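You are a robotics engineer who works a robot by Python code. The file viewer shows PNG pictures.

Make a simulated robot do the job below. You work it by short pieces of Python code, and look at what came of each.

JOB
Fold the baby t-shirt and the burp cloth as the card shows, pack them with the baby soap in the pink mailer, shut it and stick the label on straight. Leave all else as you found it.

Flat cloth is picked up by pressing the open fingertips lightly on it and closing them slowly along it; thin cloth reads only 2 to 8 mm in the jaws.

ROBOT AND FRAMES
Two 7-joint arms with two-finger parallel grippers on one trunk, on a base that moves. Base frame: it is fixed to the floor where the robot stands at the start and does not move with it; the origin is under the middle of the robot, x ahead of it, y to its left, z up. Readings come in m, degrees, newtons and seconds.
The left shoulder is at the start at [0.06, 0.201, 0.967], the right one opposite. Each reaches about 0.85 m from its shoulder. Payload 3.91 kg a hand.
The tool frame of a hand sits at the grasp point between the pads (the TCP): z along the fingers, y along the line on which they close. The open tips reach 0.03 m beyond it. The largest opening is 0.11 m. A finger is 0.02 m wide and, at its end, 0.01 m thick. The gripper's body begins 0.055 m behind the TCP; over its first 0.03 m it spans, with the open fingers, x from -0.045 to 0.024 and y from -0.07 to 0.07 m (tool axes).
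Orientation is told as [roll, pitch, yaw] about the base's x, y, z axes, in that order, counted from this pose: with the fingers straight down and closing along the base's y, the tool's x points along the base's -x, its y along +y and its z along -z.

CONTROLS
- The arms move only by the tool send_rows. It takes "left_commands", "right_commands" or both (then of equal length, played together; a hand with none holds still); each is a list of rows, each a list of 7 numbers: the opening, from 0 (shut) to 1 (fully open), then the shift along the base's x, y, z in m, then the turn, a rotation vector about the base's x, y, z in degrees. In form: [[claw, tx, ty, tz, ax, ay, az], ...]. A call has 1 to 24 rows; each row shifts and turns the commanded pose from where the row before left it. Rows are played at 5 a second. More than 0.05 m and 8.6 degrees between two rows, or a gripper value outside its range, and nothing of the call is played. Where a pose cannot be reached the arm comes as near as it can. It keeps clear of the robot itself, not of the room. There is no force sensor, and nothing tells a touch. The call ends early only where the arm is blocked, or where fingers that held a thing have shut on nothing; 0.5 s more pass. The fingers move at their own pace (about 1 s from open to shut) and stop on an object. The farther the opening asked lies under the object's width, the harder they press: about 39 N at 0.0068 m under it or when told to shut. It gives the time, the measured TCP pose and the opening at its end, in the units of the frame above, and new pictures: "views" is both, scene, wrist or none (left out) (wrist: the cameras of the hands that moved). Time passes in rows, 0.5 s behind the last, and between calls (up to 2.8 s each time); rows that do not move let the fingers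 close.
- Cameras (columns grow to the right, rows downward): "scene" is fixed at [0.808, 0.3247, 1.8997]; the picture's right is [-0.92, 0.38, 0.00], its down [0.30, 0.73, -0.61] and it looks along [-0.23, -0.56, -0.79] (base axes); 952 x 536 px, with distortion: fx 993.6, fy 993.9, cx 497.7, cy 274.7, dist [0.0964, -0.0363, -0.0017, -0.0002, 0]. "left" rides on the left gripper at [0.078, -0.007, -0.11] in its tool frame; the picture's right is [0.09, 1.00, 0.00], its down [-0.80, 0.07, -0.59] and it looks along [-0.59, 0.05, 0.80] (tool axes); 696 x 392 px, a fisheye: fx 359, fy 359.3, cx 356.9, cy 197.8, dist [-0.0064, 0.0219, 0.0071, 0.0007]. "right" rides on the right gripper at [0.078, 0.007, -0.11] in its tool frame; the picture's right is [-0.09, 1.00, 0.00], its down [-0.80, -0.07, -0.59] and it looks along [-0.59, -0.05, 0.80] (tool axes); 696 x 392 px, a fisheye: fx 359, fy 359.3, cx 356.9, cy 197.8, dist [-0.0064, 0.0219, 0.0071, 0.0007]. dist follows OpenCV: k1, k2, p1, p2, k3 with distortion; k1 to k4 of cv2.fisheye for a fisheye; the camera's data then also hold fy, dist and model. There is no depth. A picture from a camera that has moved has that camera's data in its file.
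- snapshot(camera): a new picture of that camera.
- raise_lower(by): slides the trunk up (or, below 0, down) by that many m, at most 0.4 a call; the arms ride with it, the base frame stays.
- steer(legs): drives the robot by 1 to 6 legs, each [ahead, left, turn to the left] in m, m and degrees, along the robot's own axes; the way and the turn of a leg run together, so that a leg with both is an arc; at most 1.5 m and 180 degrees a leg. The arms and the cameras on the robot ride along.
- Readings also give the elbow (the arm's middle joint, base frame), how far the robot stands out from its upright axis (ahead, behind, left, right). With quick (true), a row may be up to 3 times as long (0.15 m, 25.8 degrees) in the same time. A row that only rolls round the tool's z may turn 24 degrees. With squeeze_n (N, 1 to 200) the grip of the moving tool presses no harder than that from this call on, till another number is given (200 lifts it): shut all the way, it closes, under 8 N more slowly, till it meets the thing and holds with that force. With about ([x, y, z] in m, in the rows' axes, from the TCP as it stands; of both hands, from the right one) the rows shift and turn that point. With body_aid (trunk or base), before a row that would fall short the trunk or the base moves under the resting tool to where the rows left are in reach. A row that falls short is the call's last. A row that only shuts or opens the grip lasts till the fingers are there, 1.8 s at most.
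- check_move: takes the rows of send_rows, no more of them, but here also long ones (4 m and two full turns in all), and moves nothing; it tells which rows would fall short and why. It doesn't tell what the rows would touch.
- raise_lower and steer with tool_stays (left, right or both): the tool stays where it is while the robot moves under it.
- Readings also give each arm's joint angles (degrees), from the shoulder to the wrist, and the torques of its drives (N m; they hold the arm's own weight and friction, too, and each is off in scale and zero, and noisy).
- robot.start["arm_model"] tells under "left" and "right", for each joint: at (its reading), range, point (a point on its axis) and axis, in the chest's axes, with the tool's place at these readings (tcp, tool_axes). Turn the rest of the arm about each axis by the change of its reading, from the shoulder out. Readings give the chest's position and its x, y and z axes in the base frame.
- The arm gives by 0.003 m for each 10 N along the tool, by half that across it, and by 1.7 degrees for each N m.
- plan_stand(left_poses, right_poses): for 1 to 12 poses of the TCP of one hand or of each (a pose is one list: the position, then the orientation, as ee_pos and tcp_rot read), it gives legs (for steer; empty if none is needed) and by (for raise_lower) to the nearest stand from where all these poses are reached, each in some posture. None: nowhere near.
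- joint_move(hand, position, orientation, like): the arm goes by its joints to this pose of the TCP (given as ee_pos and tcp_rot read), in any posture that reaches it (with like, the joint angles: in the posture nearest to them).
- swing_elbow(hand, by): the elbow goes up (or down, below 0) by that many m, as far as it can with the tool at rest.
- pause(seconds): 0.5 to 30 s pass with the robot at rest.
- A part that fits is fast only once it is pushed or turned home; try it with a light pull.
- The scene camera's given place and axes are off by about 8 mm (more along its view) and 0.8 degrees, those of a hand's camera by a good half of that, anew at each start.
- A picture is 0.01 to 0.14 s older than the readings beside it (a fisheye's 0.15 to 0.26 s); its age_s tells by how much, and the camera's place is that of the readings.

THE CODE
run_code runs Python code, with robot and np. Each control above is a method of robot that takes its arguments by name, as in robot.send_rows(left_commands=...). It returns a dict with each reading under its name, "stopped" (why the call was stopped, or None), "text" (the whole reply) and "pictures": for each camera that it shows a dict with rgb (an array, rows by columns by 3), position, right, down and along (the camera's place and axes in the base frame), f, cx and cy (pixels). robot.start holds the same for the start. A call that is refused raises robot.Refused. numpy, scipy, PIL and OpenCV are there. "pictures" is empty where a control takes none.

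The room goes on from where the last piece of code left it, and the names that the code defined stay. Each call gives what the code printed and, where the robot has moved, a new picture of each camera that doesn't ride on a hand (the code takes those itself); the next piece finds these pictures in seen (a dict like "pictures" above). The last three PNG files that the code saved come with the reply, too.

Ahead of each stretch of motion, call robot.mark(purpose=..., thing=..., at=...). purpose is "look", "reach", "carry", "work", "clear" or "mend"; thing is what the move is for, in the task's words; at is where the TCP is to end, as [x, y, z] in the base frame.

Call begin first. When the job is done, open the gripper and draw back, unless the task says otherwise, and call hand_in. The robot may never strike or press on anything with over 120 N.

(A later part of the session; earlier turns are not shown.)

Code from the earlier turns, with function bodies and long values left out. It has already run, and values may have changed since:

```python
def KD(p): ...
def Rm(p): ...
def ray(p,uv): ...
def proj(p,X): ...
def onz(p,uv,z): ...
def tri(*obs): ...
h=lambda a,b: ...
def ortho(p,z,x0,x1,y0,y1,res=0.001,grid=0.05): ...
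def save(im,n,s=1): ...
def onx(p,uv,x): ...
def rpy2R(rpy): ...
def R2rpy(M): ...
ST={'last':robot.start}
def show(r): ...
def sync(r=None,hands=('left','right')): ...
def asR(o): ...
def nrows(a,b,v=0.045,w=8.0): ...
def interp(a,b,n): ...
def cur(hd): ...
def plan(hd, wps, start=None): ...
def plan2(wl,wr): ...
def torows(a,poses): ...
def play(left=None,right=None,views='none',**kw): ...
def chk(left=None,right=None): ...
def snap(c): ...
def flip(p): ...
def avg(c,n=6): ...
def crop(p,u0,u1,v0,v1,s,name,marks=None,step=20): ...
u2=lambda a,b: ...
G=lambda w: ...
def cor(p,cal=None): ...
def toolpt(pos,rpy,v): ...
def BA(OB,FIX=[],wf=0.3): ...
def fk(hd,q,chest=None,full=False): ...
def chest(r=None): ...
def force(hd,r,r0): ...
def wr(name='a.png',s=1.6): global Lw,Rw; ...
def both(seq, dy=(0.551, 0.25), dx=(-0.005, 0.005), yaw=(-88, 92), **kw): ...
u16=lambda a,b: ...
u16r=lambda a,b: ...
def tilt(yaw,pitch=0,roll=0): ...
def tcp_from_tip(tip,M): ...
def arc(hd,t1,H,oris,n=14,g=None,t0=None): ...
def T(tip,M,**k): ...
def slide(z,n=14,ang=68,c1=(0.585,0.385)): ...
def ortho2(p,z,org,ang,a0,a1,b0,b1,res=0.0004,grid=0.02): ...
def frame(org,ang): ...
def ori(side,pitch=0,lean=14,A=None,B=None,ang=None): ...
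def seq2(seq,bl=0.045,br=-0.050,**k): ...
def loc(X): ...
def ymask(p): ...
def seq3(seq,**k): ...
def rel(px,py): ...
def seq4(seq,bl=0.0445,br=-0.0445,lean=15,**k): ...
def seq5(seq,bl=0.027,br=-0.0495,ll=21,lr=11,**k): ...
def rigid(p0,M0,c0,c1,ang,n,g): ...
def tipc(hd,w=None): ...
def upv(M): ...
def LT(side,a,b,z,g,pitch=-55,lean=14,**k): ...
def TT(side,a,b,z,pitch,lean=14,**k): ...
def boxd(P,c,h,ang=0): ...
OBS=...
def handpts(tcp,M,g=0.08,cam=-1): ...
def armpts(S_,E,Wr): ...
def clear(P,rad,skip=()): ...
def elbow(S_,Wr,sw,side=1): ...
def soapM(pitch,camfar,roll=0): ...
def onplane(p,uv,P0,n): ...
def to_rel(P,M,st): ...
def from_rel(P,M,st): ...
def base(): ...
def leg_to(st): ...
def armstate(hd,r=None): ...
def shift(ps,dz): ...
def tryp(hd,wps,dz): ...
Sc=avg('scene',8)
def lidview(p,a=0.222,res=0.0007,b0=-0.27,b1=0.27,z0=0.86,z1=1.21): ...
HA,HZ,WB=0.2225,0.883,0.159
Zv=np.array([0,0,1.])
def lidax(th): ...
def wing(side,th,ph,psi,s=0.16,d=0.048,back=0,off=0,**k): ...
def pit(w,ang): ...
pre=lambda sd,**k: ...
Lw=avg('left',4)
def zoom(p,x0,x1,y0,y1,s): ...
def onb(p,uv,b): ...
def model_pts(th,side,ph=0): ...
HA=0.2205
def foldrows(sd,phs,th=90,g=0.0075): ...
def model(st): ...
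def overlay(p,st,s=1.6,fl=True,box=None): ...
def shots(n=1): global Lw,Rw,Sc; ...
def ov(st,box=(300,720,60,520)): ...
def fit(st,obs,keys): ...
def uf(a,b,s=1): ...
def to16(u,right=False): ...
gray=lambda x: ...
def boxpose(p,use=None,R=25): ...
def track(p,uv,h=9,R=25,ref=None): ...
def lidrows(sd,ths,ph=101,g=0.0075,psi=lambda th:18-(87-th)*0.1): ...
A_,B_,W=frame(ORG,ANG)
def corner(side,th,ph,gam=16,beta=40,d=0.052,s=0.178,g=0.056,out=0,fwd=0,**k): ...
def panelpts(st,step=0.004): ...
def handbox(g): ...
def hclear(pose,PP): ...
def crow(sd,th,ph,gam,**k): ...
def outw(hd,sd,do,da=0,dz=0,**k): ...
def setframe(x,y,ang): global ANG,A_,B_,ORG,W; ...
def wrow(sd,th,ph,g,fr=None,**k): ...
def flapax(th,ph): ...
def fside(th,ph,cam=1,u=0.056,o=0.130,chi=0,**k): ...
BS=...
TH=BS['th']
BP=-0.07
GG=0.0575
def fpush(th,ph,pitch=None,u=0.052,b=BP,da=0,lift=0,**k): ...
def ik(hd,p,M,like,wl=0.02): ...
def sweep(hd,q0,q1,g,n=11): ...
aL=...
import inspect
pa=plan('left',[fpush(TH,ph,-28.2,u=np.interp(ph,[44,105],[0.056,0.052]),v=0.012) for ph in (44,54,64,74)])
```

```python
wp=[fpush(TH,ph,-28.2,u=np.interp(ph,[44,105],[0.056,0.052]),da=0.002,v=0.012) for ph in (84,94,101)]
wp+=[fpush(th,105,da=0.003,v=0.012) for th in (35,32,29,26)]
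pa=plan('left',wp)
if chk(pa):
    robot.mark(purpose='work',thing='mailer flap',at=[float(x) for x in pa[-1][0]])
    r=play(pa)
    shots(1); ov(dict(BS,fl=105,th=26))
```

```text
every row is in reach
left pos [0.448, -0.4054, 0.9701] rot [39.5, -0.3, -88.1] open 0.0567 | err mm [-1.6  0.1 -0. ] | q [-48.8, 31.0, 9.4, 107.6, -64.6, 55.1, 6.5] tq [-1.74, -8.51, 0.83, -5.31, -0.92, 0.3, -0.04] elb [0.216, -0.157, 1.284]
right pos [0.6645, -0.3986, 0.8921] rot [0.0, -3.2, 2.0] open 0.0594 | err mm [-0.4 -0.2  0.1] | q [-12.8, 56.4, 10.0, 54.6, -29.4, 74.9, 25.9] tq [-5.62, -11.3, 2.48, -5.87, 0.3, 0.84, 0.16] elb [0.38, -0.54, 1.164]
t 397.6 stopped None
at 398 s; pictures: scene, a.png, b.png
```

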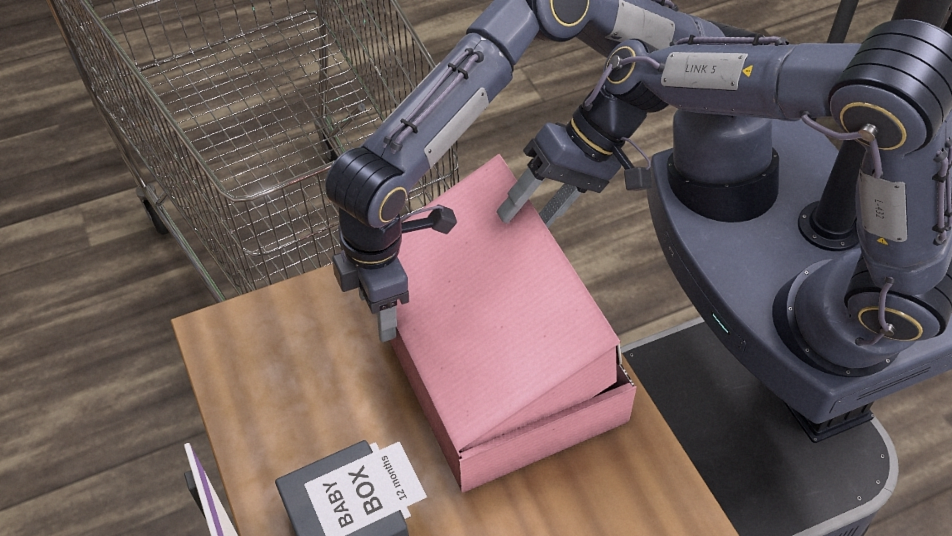

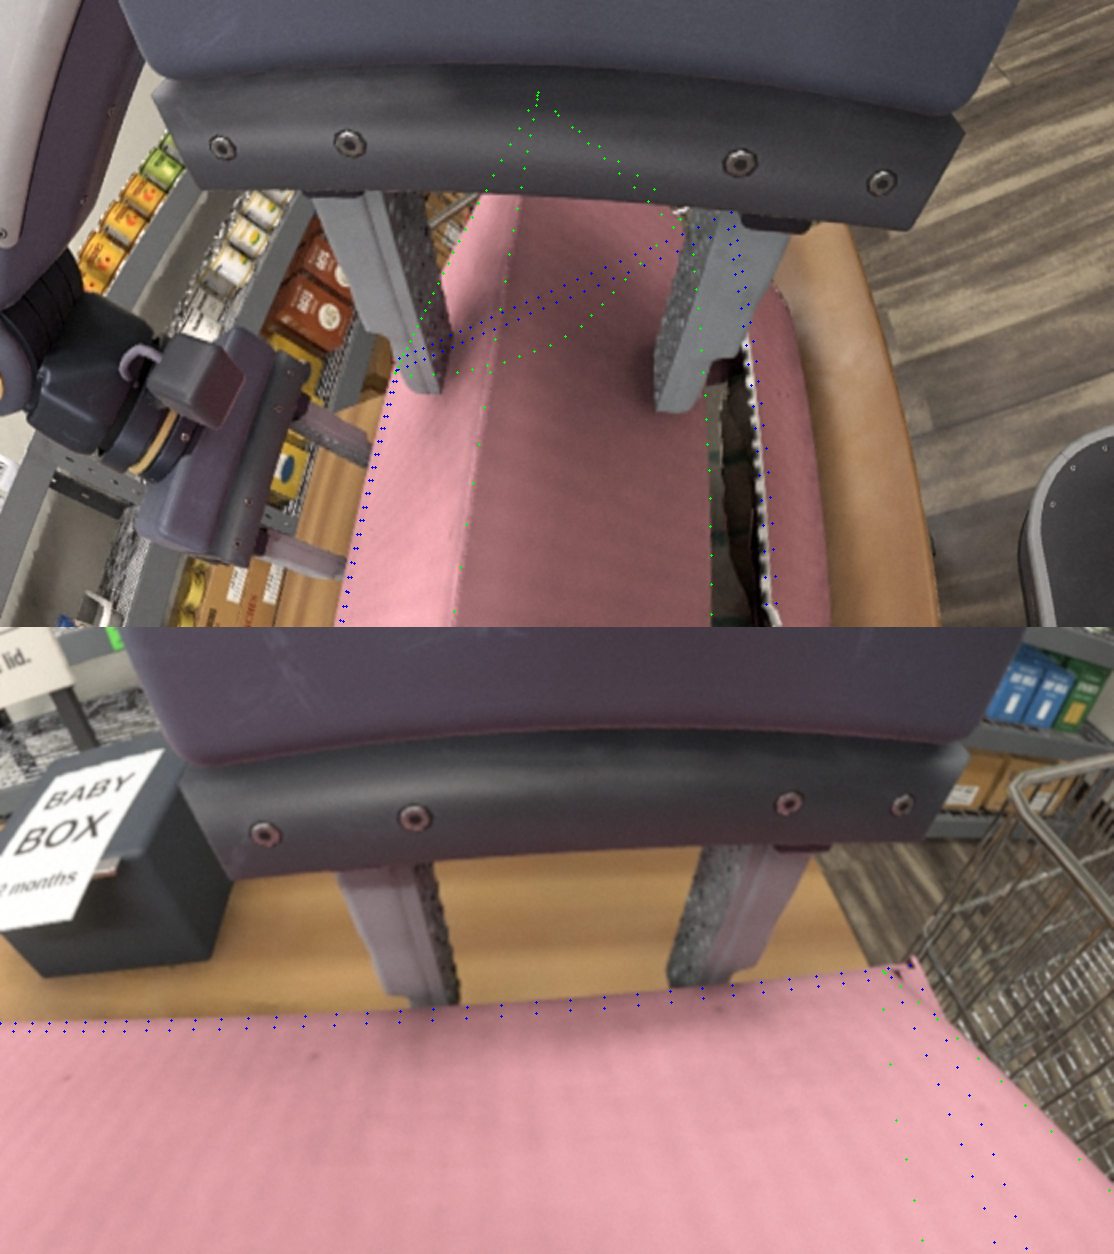

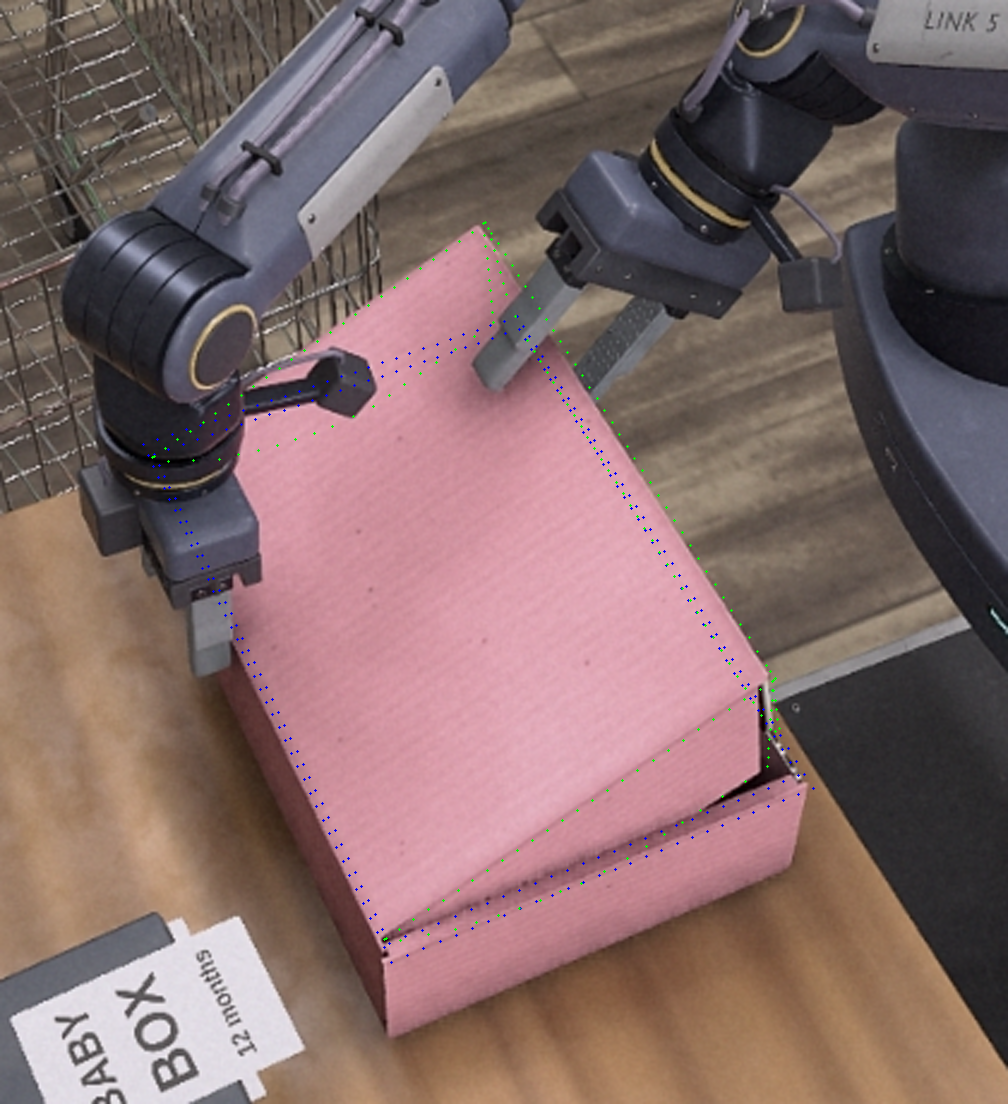

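```python
wp=[fpush(th,105,da=0.003,v=0.008) for th in (24,22,20,18.5,17.2)]
pa=plan('left',wp)
if chk(pa):
    robot.mark(purpose='work',thing='mailer flap',at=[float(x) for x in pa[-1][0]])
    r=play(pa)
    shots(1); ov(dict(BS,fl=105,th=17.2))
```

```text
every row is in reach
left pos [0.4369, -0.406, 0.9376] rot [48.4, -0.3, -88.3] open 0.0567 | err mm [-1.8 -0.2  0. ] | q [-55.1, 34.8, 5.0, 115.7, -80.7, 53.6, 27.0] tq [-1.33, -9.22, 0.48, -4.98, -0.88, 0.62, -0.06] elb [0.212, -0.187, 1.281]
right pos [0.6644, -0.3986, 0.8921] rot [0.0, -3.2, 2.0] open 0.0594 | err mm [-0.5 -0.2  0.1] | q [-12.8, 56.4, 10.0, 54.6, -29.4, 74.9, 25.9] tq [-5.63, -11.13, 2.38, -6.1, 0.29, 0.91, 0.18] elb [0.38, -0.54, 1.164]
t 398.9 stopped None
at 399 s; pictures: scene, a.png, b.png
```

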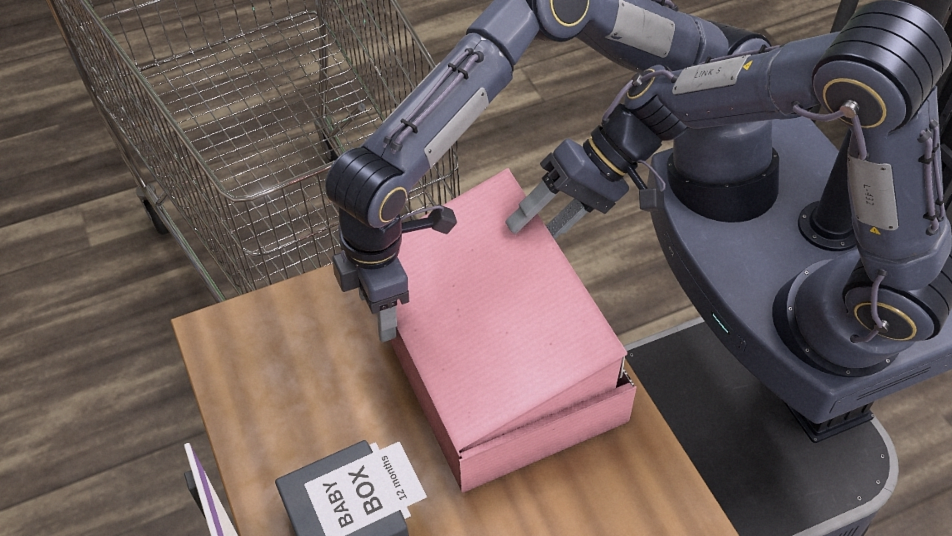

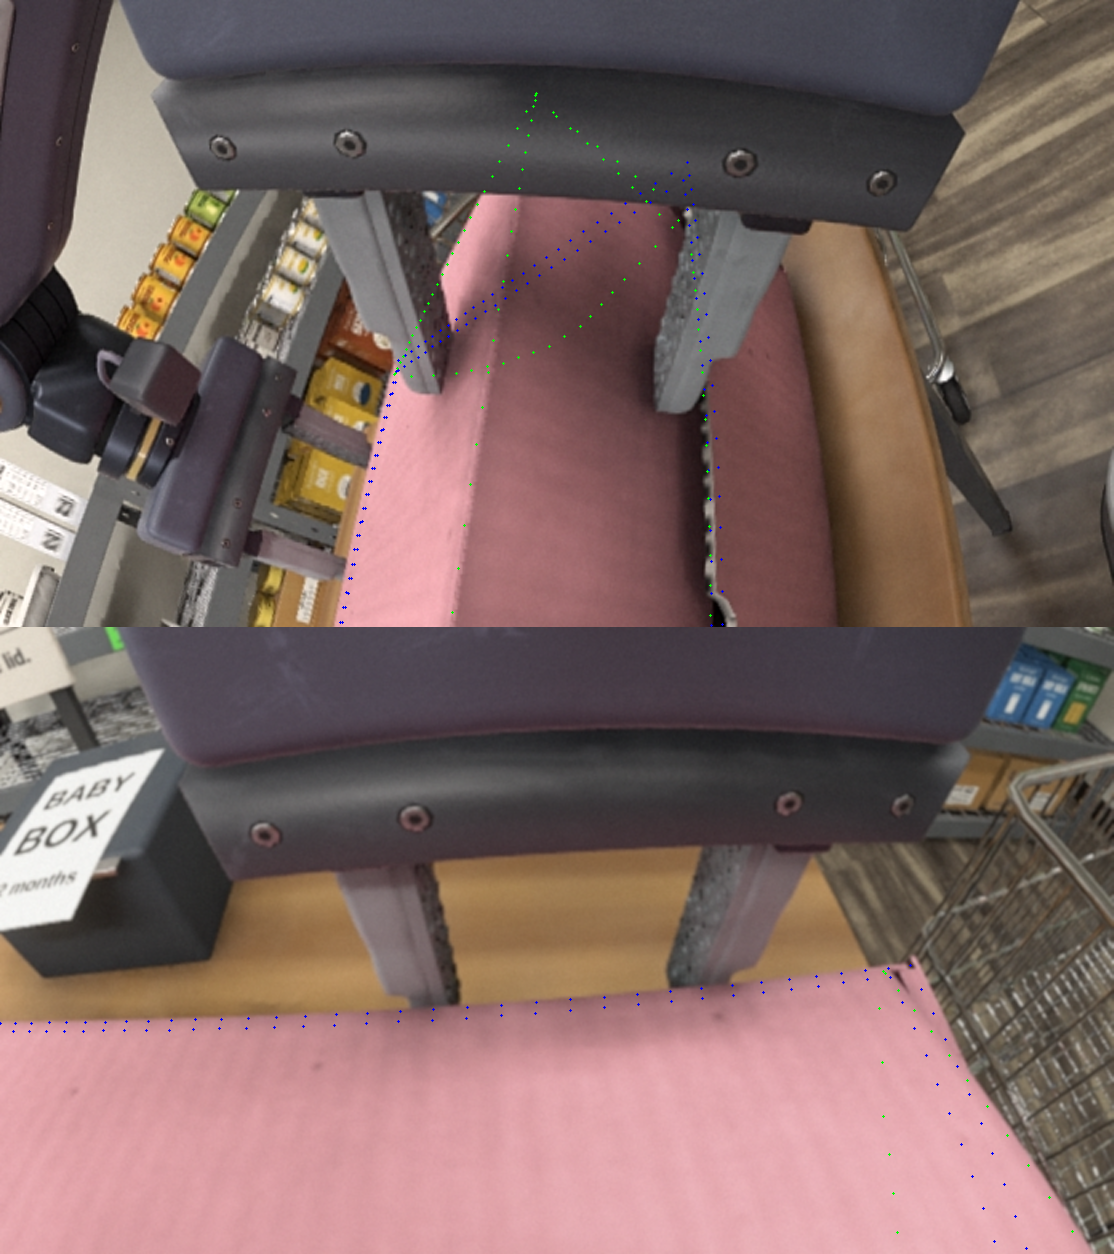

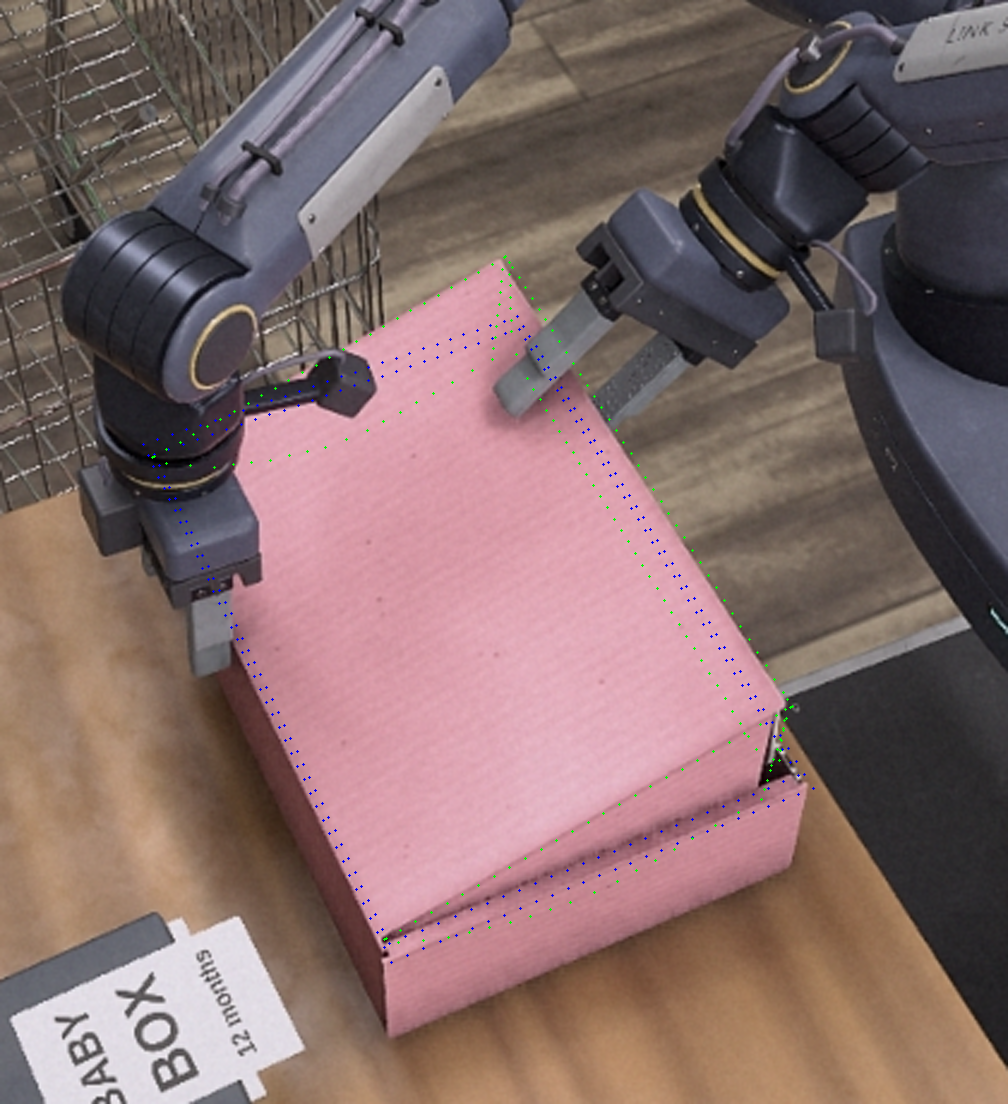

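```python
def lpress(th,pitch,g,s=0.182,b=BP,da=0.002,dz=0,**k):
    sh,nh=lidax(th); F=W(HA,b,HZ)+sh*s-nh*0.0015+A_*da+Zv*dz
    M=ori(1,pitch,0); c=upv(M)
    return T(F-c*g/2,M,g=G(g),**k)
# where is the far fingertip now?
p,M,g=cur('left'); c=upv(M); far=p+M[:,2]*0.03+c*g*0.11/2; near=far-c*g*0.11
sh,nh=lidax(17.2); print('far s,n',(far-W(HA,0,HZ))@sh,(far-W(HA,0,HZ))@nh, loc(far),loc(near))
wp=[lpress(17,-40,0.0575,s=0.181,v=0.012),lpress(16.3,-32,0.064,s=0.183,v=0.012),lpress(14.5,-25,0.074,s=0.186,v=0.012),lpress(11,-22,0.08,s=0.188,v=0.012),lpress(7,-20,0.08,s=0.188,v=0.010),lpress(4,-20,0.08,s=0.188,v=0.008)]
pa=plan('left',wp)
for p,M,g in pa:
    c=upv(M); far=p+M[:,2]*0.03+c*g*0.11/2; near=far-c*g*0.11; print(np.round(loc(far),4),np.round(loc(near),4),np.round(loc(near-c*0.01),4))
chk(pa)
save(zoom(Lw,(380,560,220,392),5) if False else Lw['rgb'],'a.png')
```

```text
far s,n 0.18118831775276242 -0.0025518288856533006 [ 0.0482 -0.07    0.939 ] [ 0.0098 -0.07    0.8962]
[ 0.0491 -0.07    0.9382] [ 0.0078 -0.07    0.8982] [ 0.0006 -0.07    0.8912]
[ 0.0498 -0.07    0.9374] [ 0.0058 -0.07    0.9004] [-0.0019 -0.07    0.894 ]
[ 0.0473 -0.07    0.9358] [-0.007  -0.07    0.9019] [-0.0155 -0.07    0.8966]
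[ 0.0428 -0.07    0.931 ] [-0.0243 -0.07    0.8997] [-0.0333 -0.07    0.8955]
[ 0.0382 -0.07    0.9203] [-0.0359 -0.07    0.8904] [-0.0452 -0.07    0.8866]
[ 0.0372 -0.07    0.9139] [-0.0375 -0.07    0.8852] [-0.0469 -0.07    0.8816]
[ 0.0361 -0.07    0.9074] [-0.0391 -0.07    0.88  ] [-0.0485 -0.07    0.8766]
[ 0.0356 -0.07    0.9025] [-0.0396 -0.07    0.8751] [-0.049  -0.07    0.8717]
[ 0.0351 -0.07    0.8976] [-0.0401 -0.07    0.8702] [-0.0495 -0.07    0.8668]
every row is in reach
at 399 s; pictures: scene, a.png
```

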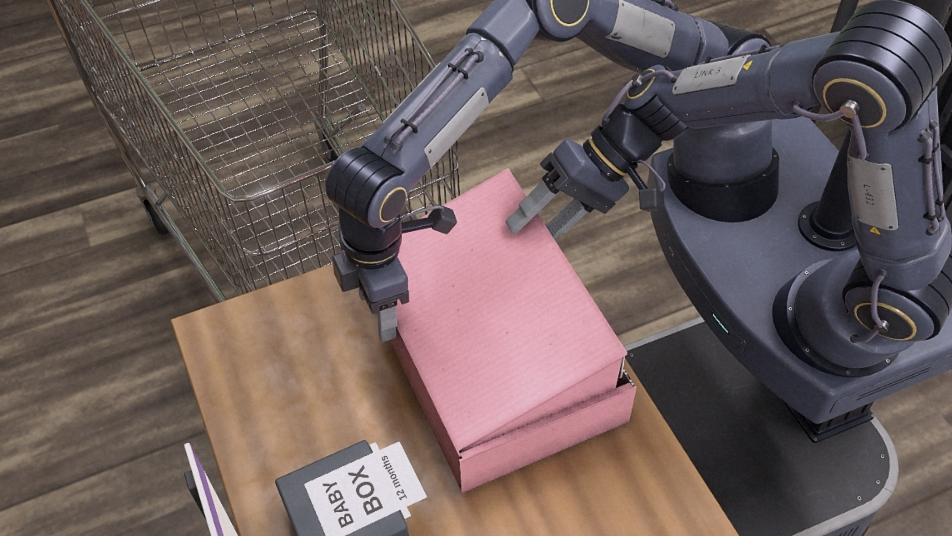

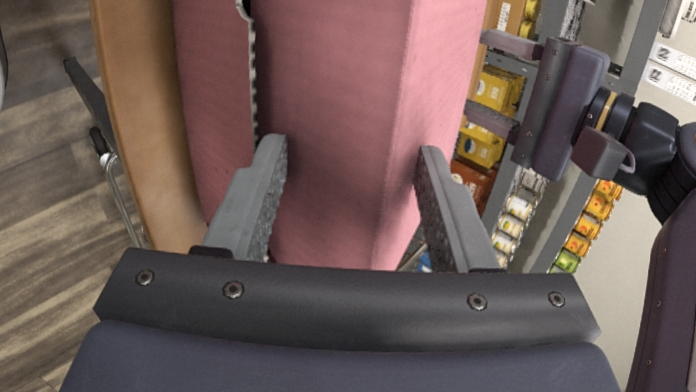

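```python
robot.mark(purpose='work',thing='mailer lid',at=[float(x) for x in pa[-1][0]])
r=play(pa)
shots(1); ov(dict(BS,fl=94,th=4))
```

```text
left pos [0.419, -0.4061, 0.9129] rot [20.4, -0.4, -88.1] open 0.0805 | err mm [-0.3  0.3  0.8] | q [-40.7, 35.5, 14.5, 106.0, -47.7, 53.6, -5.5] tq [-2.85, -9.24, 2.12, -4.57, -0.13, 0.16, 0.03] elb [0.25, -0.158, 1.269]
right pos [0.6636, -0.3987, 0.892] rot [0.0, -3.1, 1.9] open 0.0594 | err mm [-1.3 -0.3  0. ] | q [-12.8, 56.3, 10.0, 54.9, -29.3, 74.9, 25.9] tq [-5.5, -11.27, 2.37, -7.56, 0.08, 0.02, 0.16] elb [0.38, -0.54, 1.164]
t 401.1 stopped None
at 401 s; pictures: scene, a.png, b.png
```

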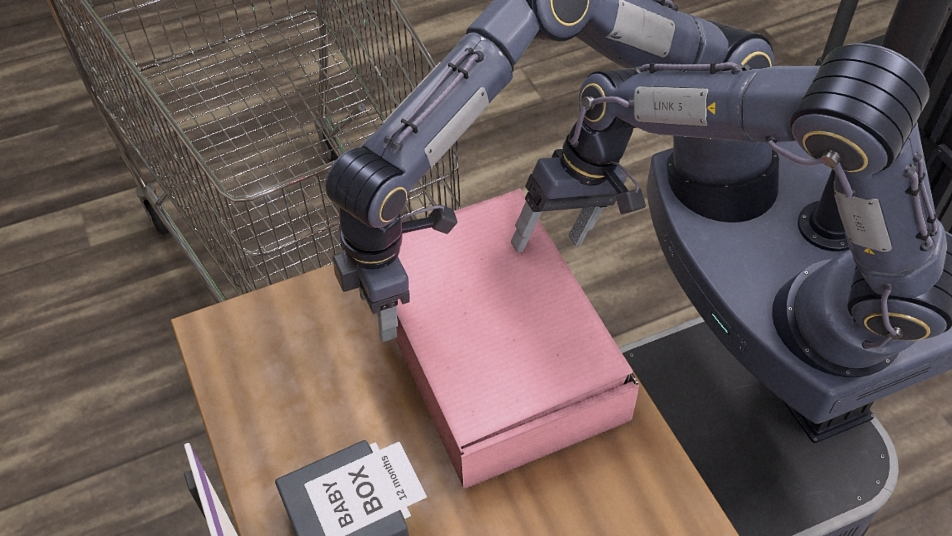

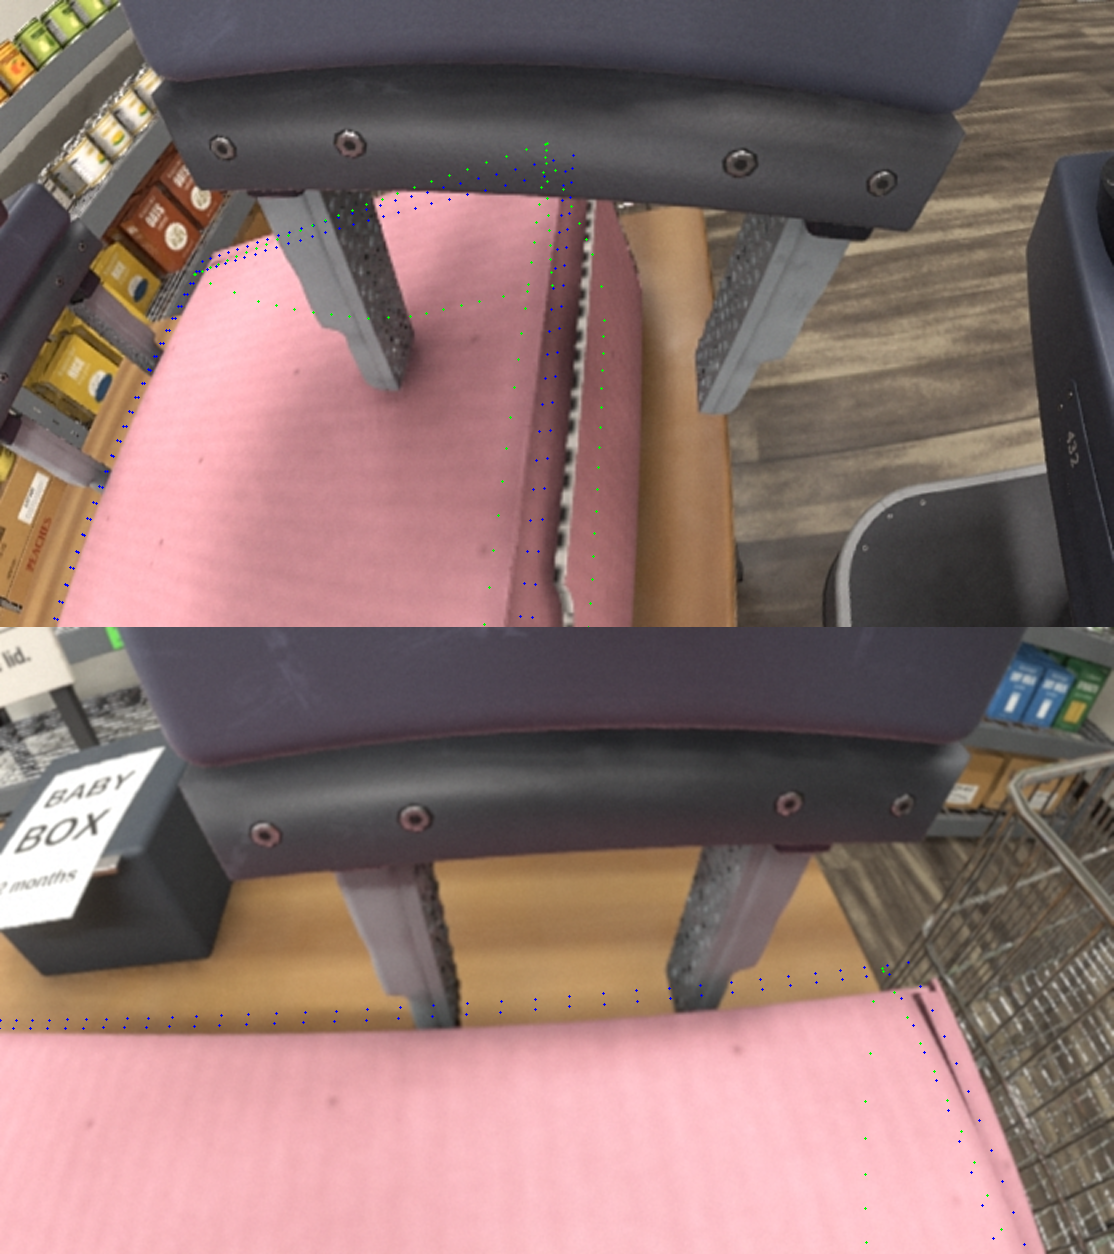

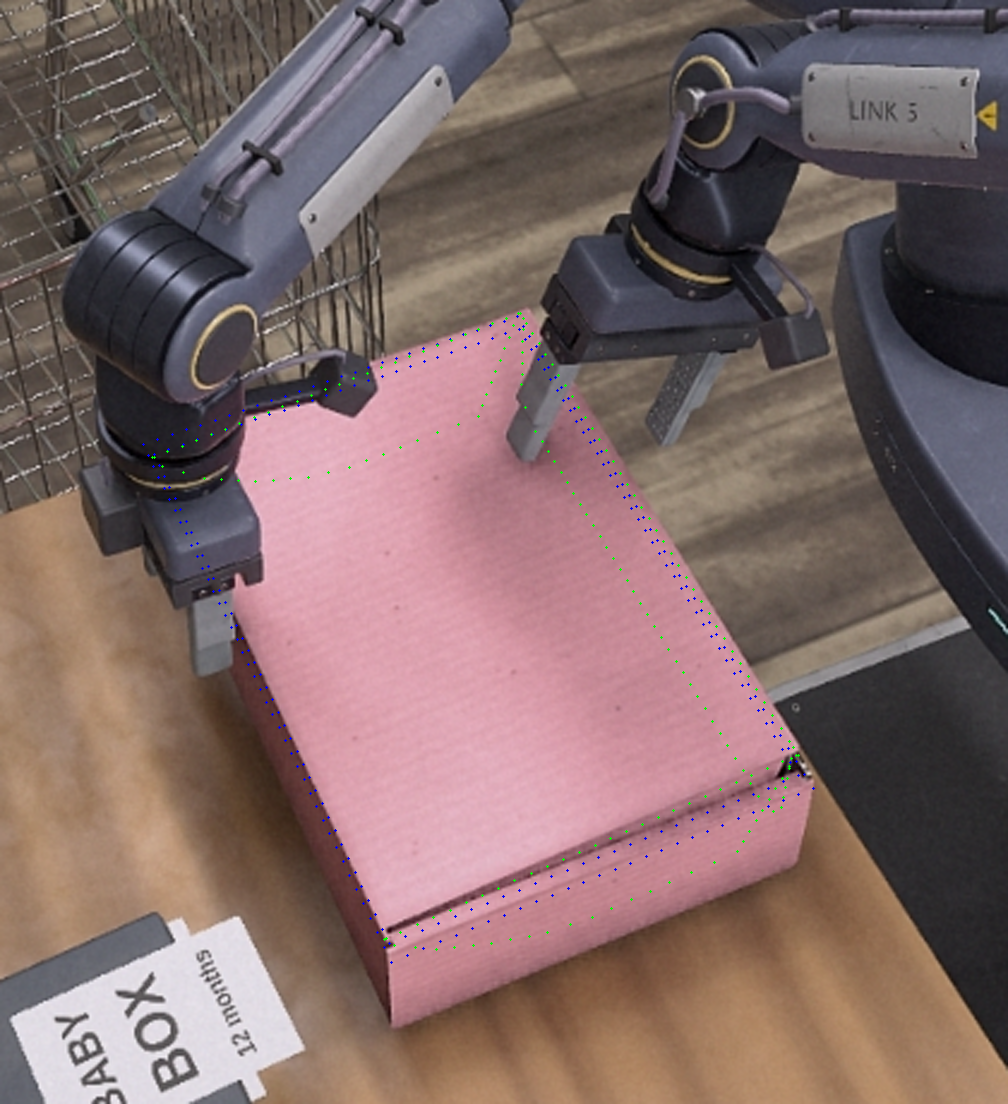

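```python
wp=[lpress(2,-20,0.08,s=0.188,v=0.008),lpress(0.5,-20,0.08,s=0.188,v=0.008),lpress(0,-20,0.08,s=0.188,dz=-0.0025,v=0.008)]
pa=plan('left',wp)
robot.mark(purpose='work',thing='mailer lid',at=[float(x) for x in pa[-1][0]])
r=play(pa)
shots(2); ov(dict(BS,fl=90,th=0))
```

```text
left pos [0.4185, -0.4061, 0.897] rot [20.4, -0.4, -88.0] open 0.0805 | err mm [-0.2  0.4  0.5] | q [-41.0, 37.0, 13.5, 107.3, -49.4, 51.3, -3.4] tq [-2.68, -10.14, 1.79, -3.8, -0.2, 0.27, 0.04] elb [0.255, -0.165, 1.266]
right pos [0.6636, -0.3988, 0.8919] rot [0.0, -3.1, 2.0] open 0.0594 | err mm [-1.3 -0.4 -0.1] | q [-12.8, 56.3, 10.0, 54.8, -29.4, 74.9, 25.9] tq [-5.46, -11.29, 2.29, -7.87, 0.07, 0.05, 0.15] elb [0.38, -0.54, 1.164]
t 401.9 stopped None
at 402 s; pictures: scene, a.png, b.png
```

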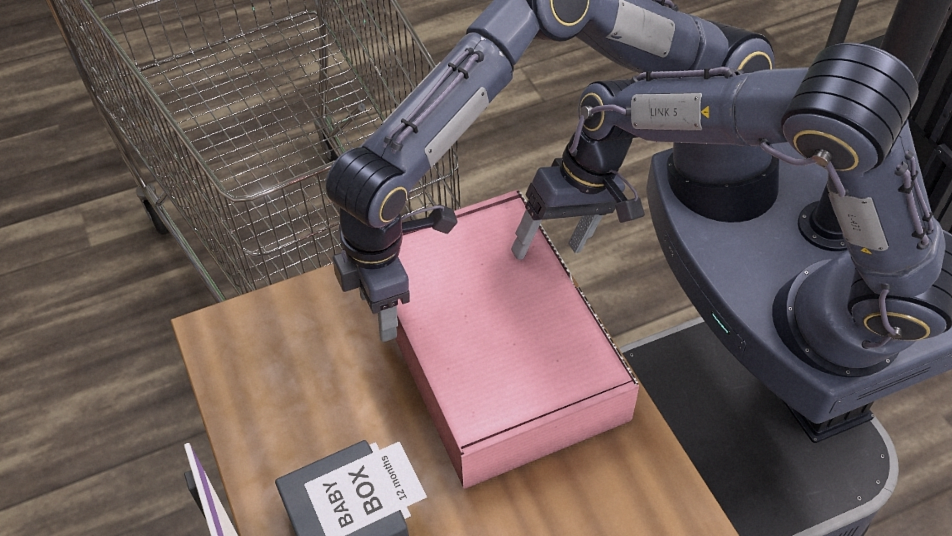

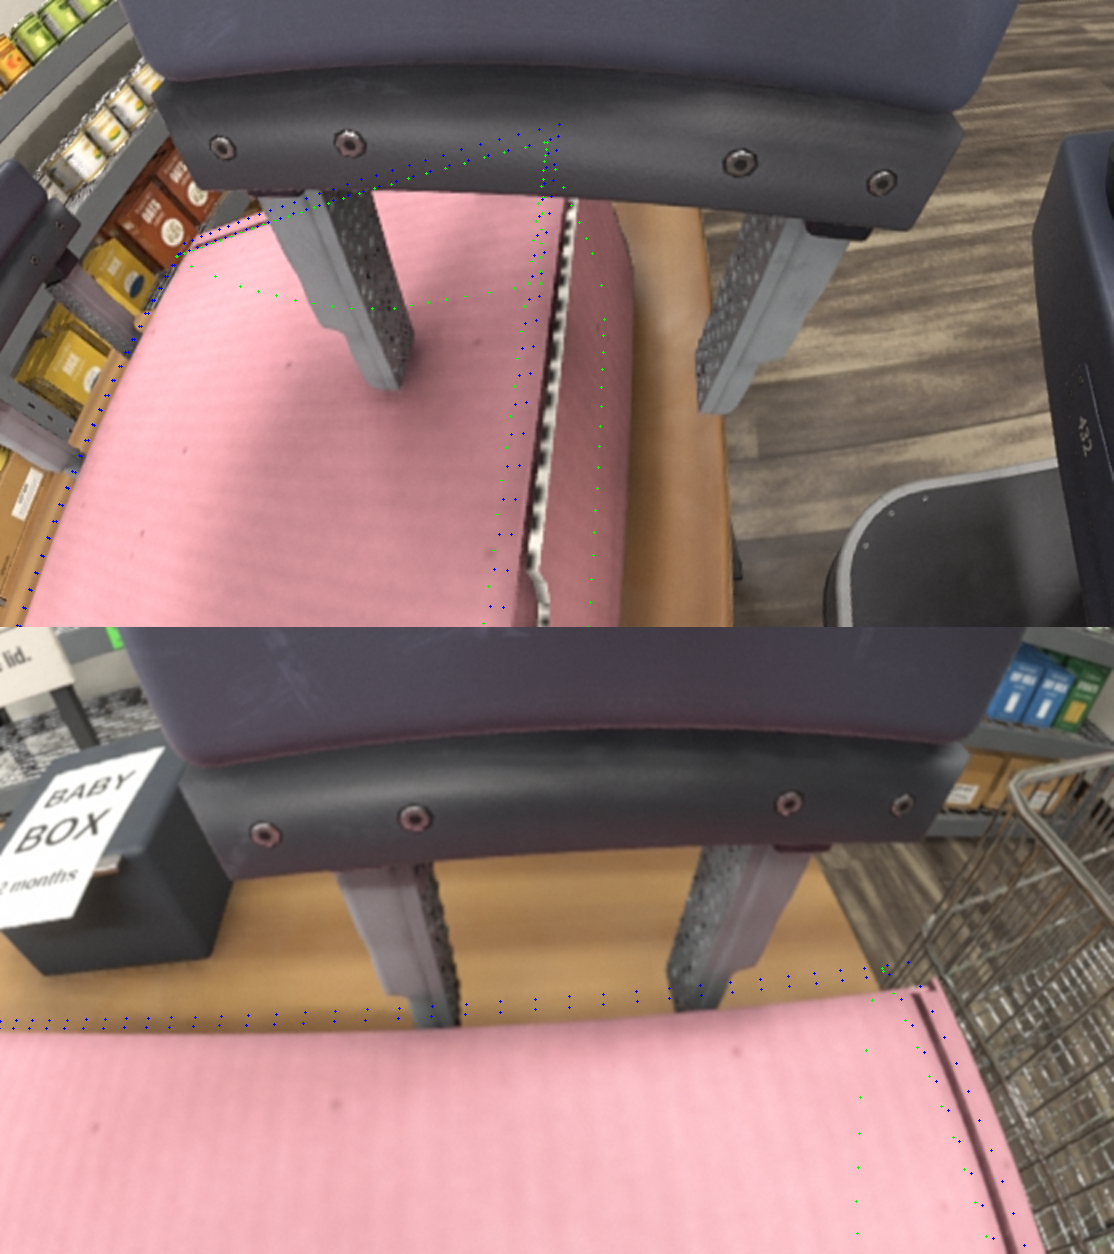

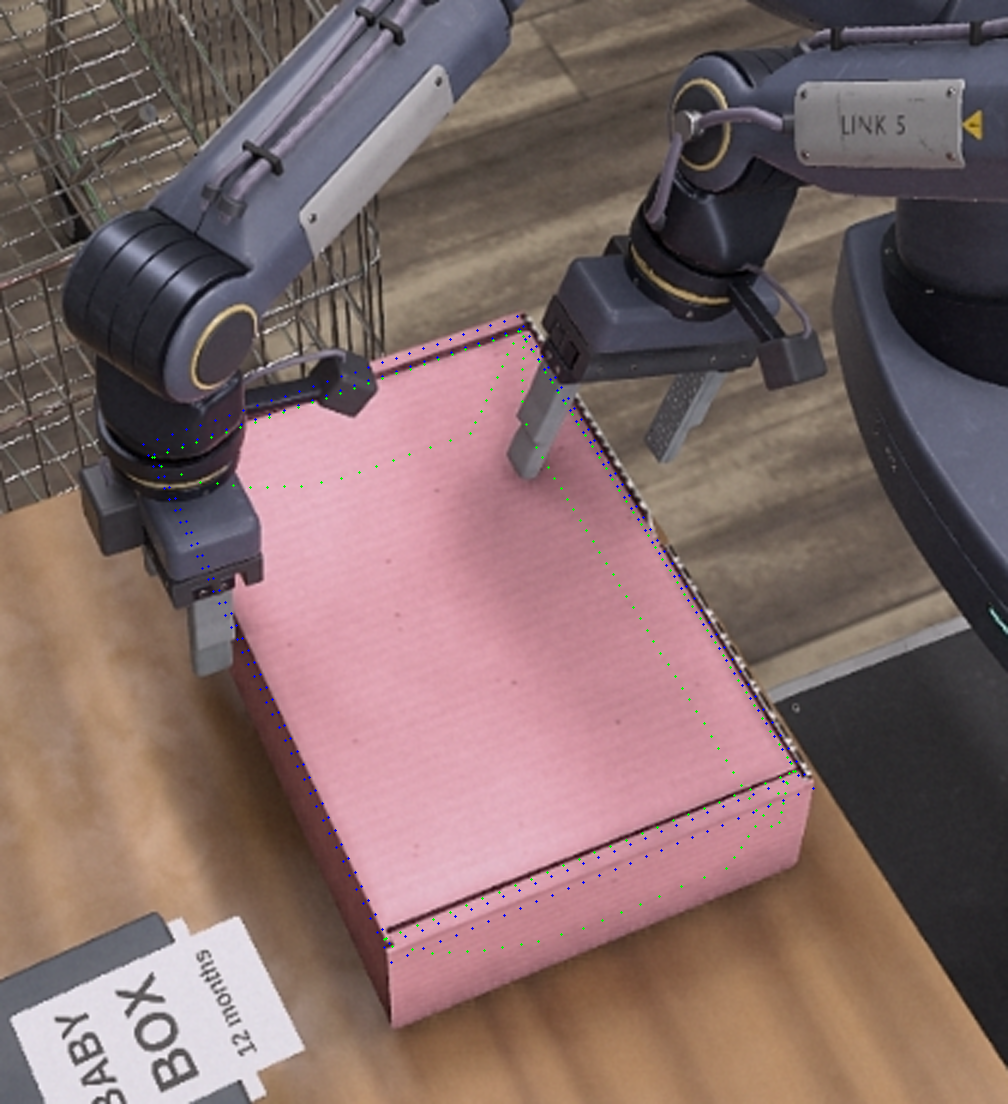

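```python
try: print(force('left'))
except Exception as e: print(e)
crop(Sc,430,660,330,500,5,'b.png')
save(zoom(Lw,250,450,100,392,3.5),'a.png')
```

```text
force() missing 2 required positional arguments: 'r' and 'r0'
at 402 s; pictures: b.png, a.png
```

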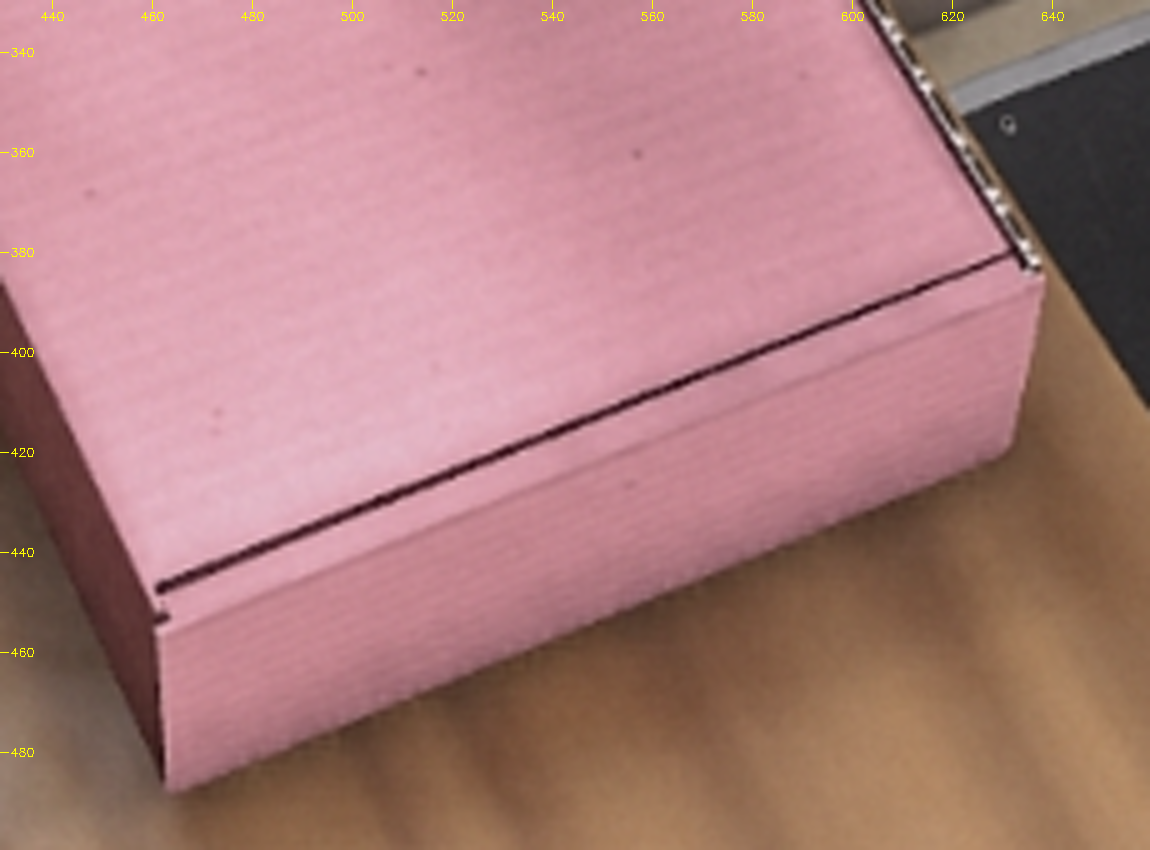

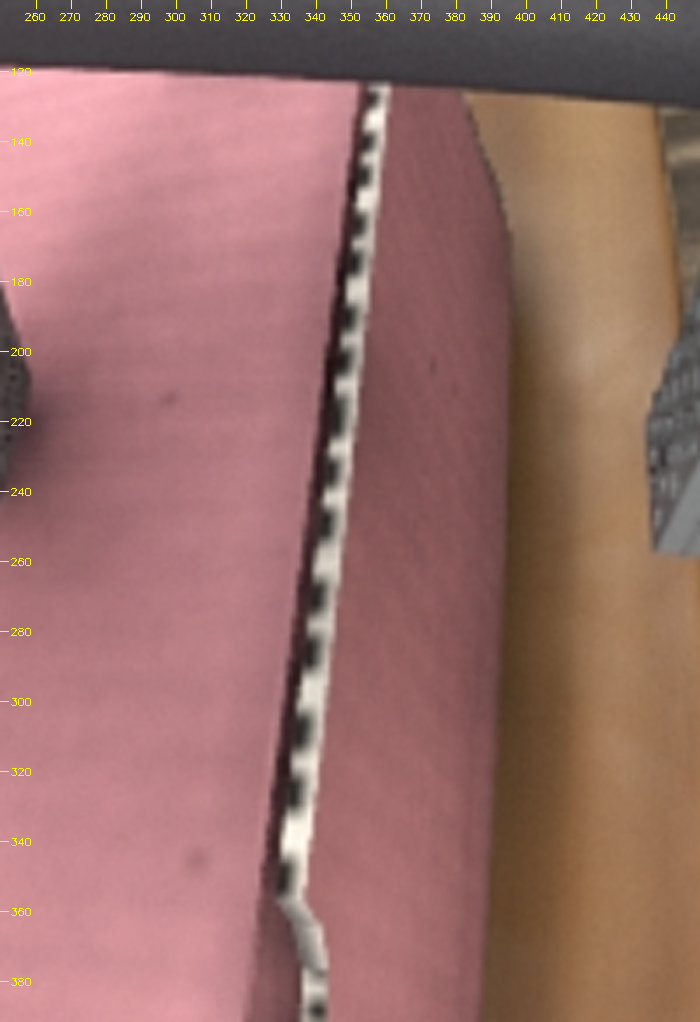

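```python
Rw=avg('right',6);Rw['cam']='right'; Sc=avg('scene',6); Sc['cam']='scene'
save(zoom(Rw,0,170,40,240,6),'a.png')
crop(Sc,265,445,425,536,6,'b.png')
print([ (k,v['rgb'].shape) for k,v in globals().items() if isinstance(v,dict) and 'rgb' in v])
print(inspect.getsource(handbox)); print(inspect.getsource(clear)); print(OBS); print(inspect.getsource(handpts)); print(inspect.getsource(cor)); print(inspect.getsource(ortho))
```

```text
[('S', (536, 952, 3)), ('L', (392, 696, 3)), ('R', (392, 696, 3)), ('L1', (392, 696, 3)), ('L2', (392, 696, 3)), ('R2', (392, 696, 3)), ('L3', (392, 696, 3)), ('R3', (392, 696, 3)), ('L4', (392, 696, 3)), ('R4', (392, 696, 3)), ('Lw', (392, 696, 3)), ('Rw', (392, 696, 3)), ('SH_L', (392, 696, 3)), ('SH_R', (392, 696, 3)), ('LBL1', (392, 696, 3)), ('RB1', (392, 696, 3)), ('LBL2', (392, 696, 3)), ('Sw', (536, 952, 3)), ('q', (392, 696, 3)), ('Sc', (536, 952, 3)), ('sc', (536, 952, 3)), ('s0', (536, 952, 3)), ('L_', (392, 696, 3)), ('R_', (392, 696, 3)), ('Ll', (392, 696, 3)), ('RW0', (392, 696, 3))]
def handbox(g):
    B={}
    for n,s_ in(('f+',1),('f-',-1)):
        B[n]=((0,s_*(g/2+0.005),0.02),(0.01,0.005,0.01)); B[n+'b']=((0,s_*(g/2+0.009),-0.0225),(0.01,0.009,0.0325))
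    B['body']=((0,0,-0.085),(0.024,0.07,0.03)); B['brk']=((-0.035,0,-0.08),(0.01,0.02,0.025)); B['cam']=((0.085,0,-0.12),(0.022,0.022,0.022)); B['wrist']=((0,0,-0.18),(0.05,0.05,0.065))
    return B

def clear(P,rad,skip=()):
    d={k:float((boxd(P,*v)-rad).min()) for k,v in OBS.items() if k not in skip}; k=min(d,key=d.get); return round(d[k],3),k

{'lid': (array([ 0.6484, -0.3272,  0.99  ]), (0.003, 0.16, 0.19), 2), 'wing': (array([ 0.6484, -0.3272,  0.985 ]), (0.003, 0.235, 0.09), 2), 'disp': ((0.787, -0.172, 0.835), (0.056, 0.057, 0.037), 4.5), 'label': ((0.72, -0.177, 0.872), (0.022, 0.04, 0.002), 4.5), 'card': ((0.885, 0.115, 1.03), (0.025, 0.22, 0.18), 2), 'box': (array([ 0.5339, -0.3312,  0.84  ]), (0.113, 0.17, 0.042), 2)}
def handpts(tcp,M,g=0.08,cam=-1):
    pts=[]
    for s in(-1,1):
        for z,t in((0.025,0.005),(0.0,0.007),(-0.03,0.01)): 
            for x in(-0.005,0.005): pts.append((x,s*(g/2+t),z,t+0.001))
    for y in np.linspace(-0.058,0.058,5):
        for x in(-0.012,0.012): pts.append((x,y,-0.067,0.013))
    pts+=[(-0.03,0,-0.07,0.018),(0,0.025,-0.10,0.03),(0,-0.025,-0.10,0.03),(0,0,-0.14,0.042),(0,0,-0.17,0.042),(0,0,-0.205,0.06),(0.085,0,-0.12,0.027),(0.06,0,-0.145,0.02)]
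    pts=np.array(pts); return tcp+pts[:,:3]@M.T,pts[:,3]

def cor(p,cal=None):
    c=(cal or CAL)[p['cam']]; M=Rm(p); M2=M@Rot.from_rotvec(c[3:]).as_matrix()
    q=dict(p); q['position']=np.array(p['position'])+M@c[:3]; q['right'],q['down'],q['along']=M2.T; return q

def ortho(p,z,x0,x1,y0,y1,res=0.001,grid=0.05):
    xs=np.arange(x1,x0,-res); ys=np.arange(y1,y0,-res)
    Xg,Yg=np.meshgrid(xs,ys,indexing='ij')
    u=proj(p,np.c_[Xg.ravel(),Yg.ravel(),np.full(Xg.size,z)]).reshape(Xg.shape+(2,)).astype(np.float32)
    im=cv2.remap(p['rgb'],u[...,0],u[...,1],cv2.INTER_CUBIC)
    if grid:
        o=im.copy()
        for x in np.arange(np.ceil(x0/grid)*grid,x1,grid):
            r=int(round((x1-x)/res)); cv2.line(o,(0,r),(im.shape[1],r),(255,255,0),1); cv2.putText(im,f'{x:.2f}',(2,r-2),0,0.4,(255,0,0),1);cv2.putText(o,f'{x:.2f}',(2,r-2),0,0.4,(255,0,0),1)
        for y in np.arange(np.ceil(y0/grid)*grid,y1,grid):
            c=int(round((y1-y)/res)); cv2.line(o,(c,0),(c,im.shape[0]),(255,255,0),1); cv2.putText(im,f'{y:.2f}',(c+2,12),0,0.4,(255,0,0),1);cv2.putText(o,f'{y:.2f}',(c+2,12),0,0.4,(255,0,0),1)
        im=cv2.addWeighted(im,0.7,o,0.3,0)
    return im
at 402 s; pictures: a.png, b.png
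```

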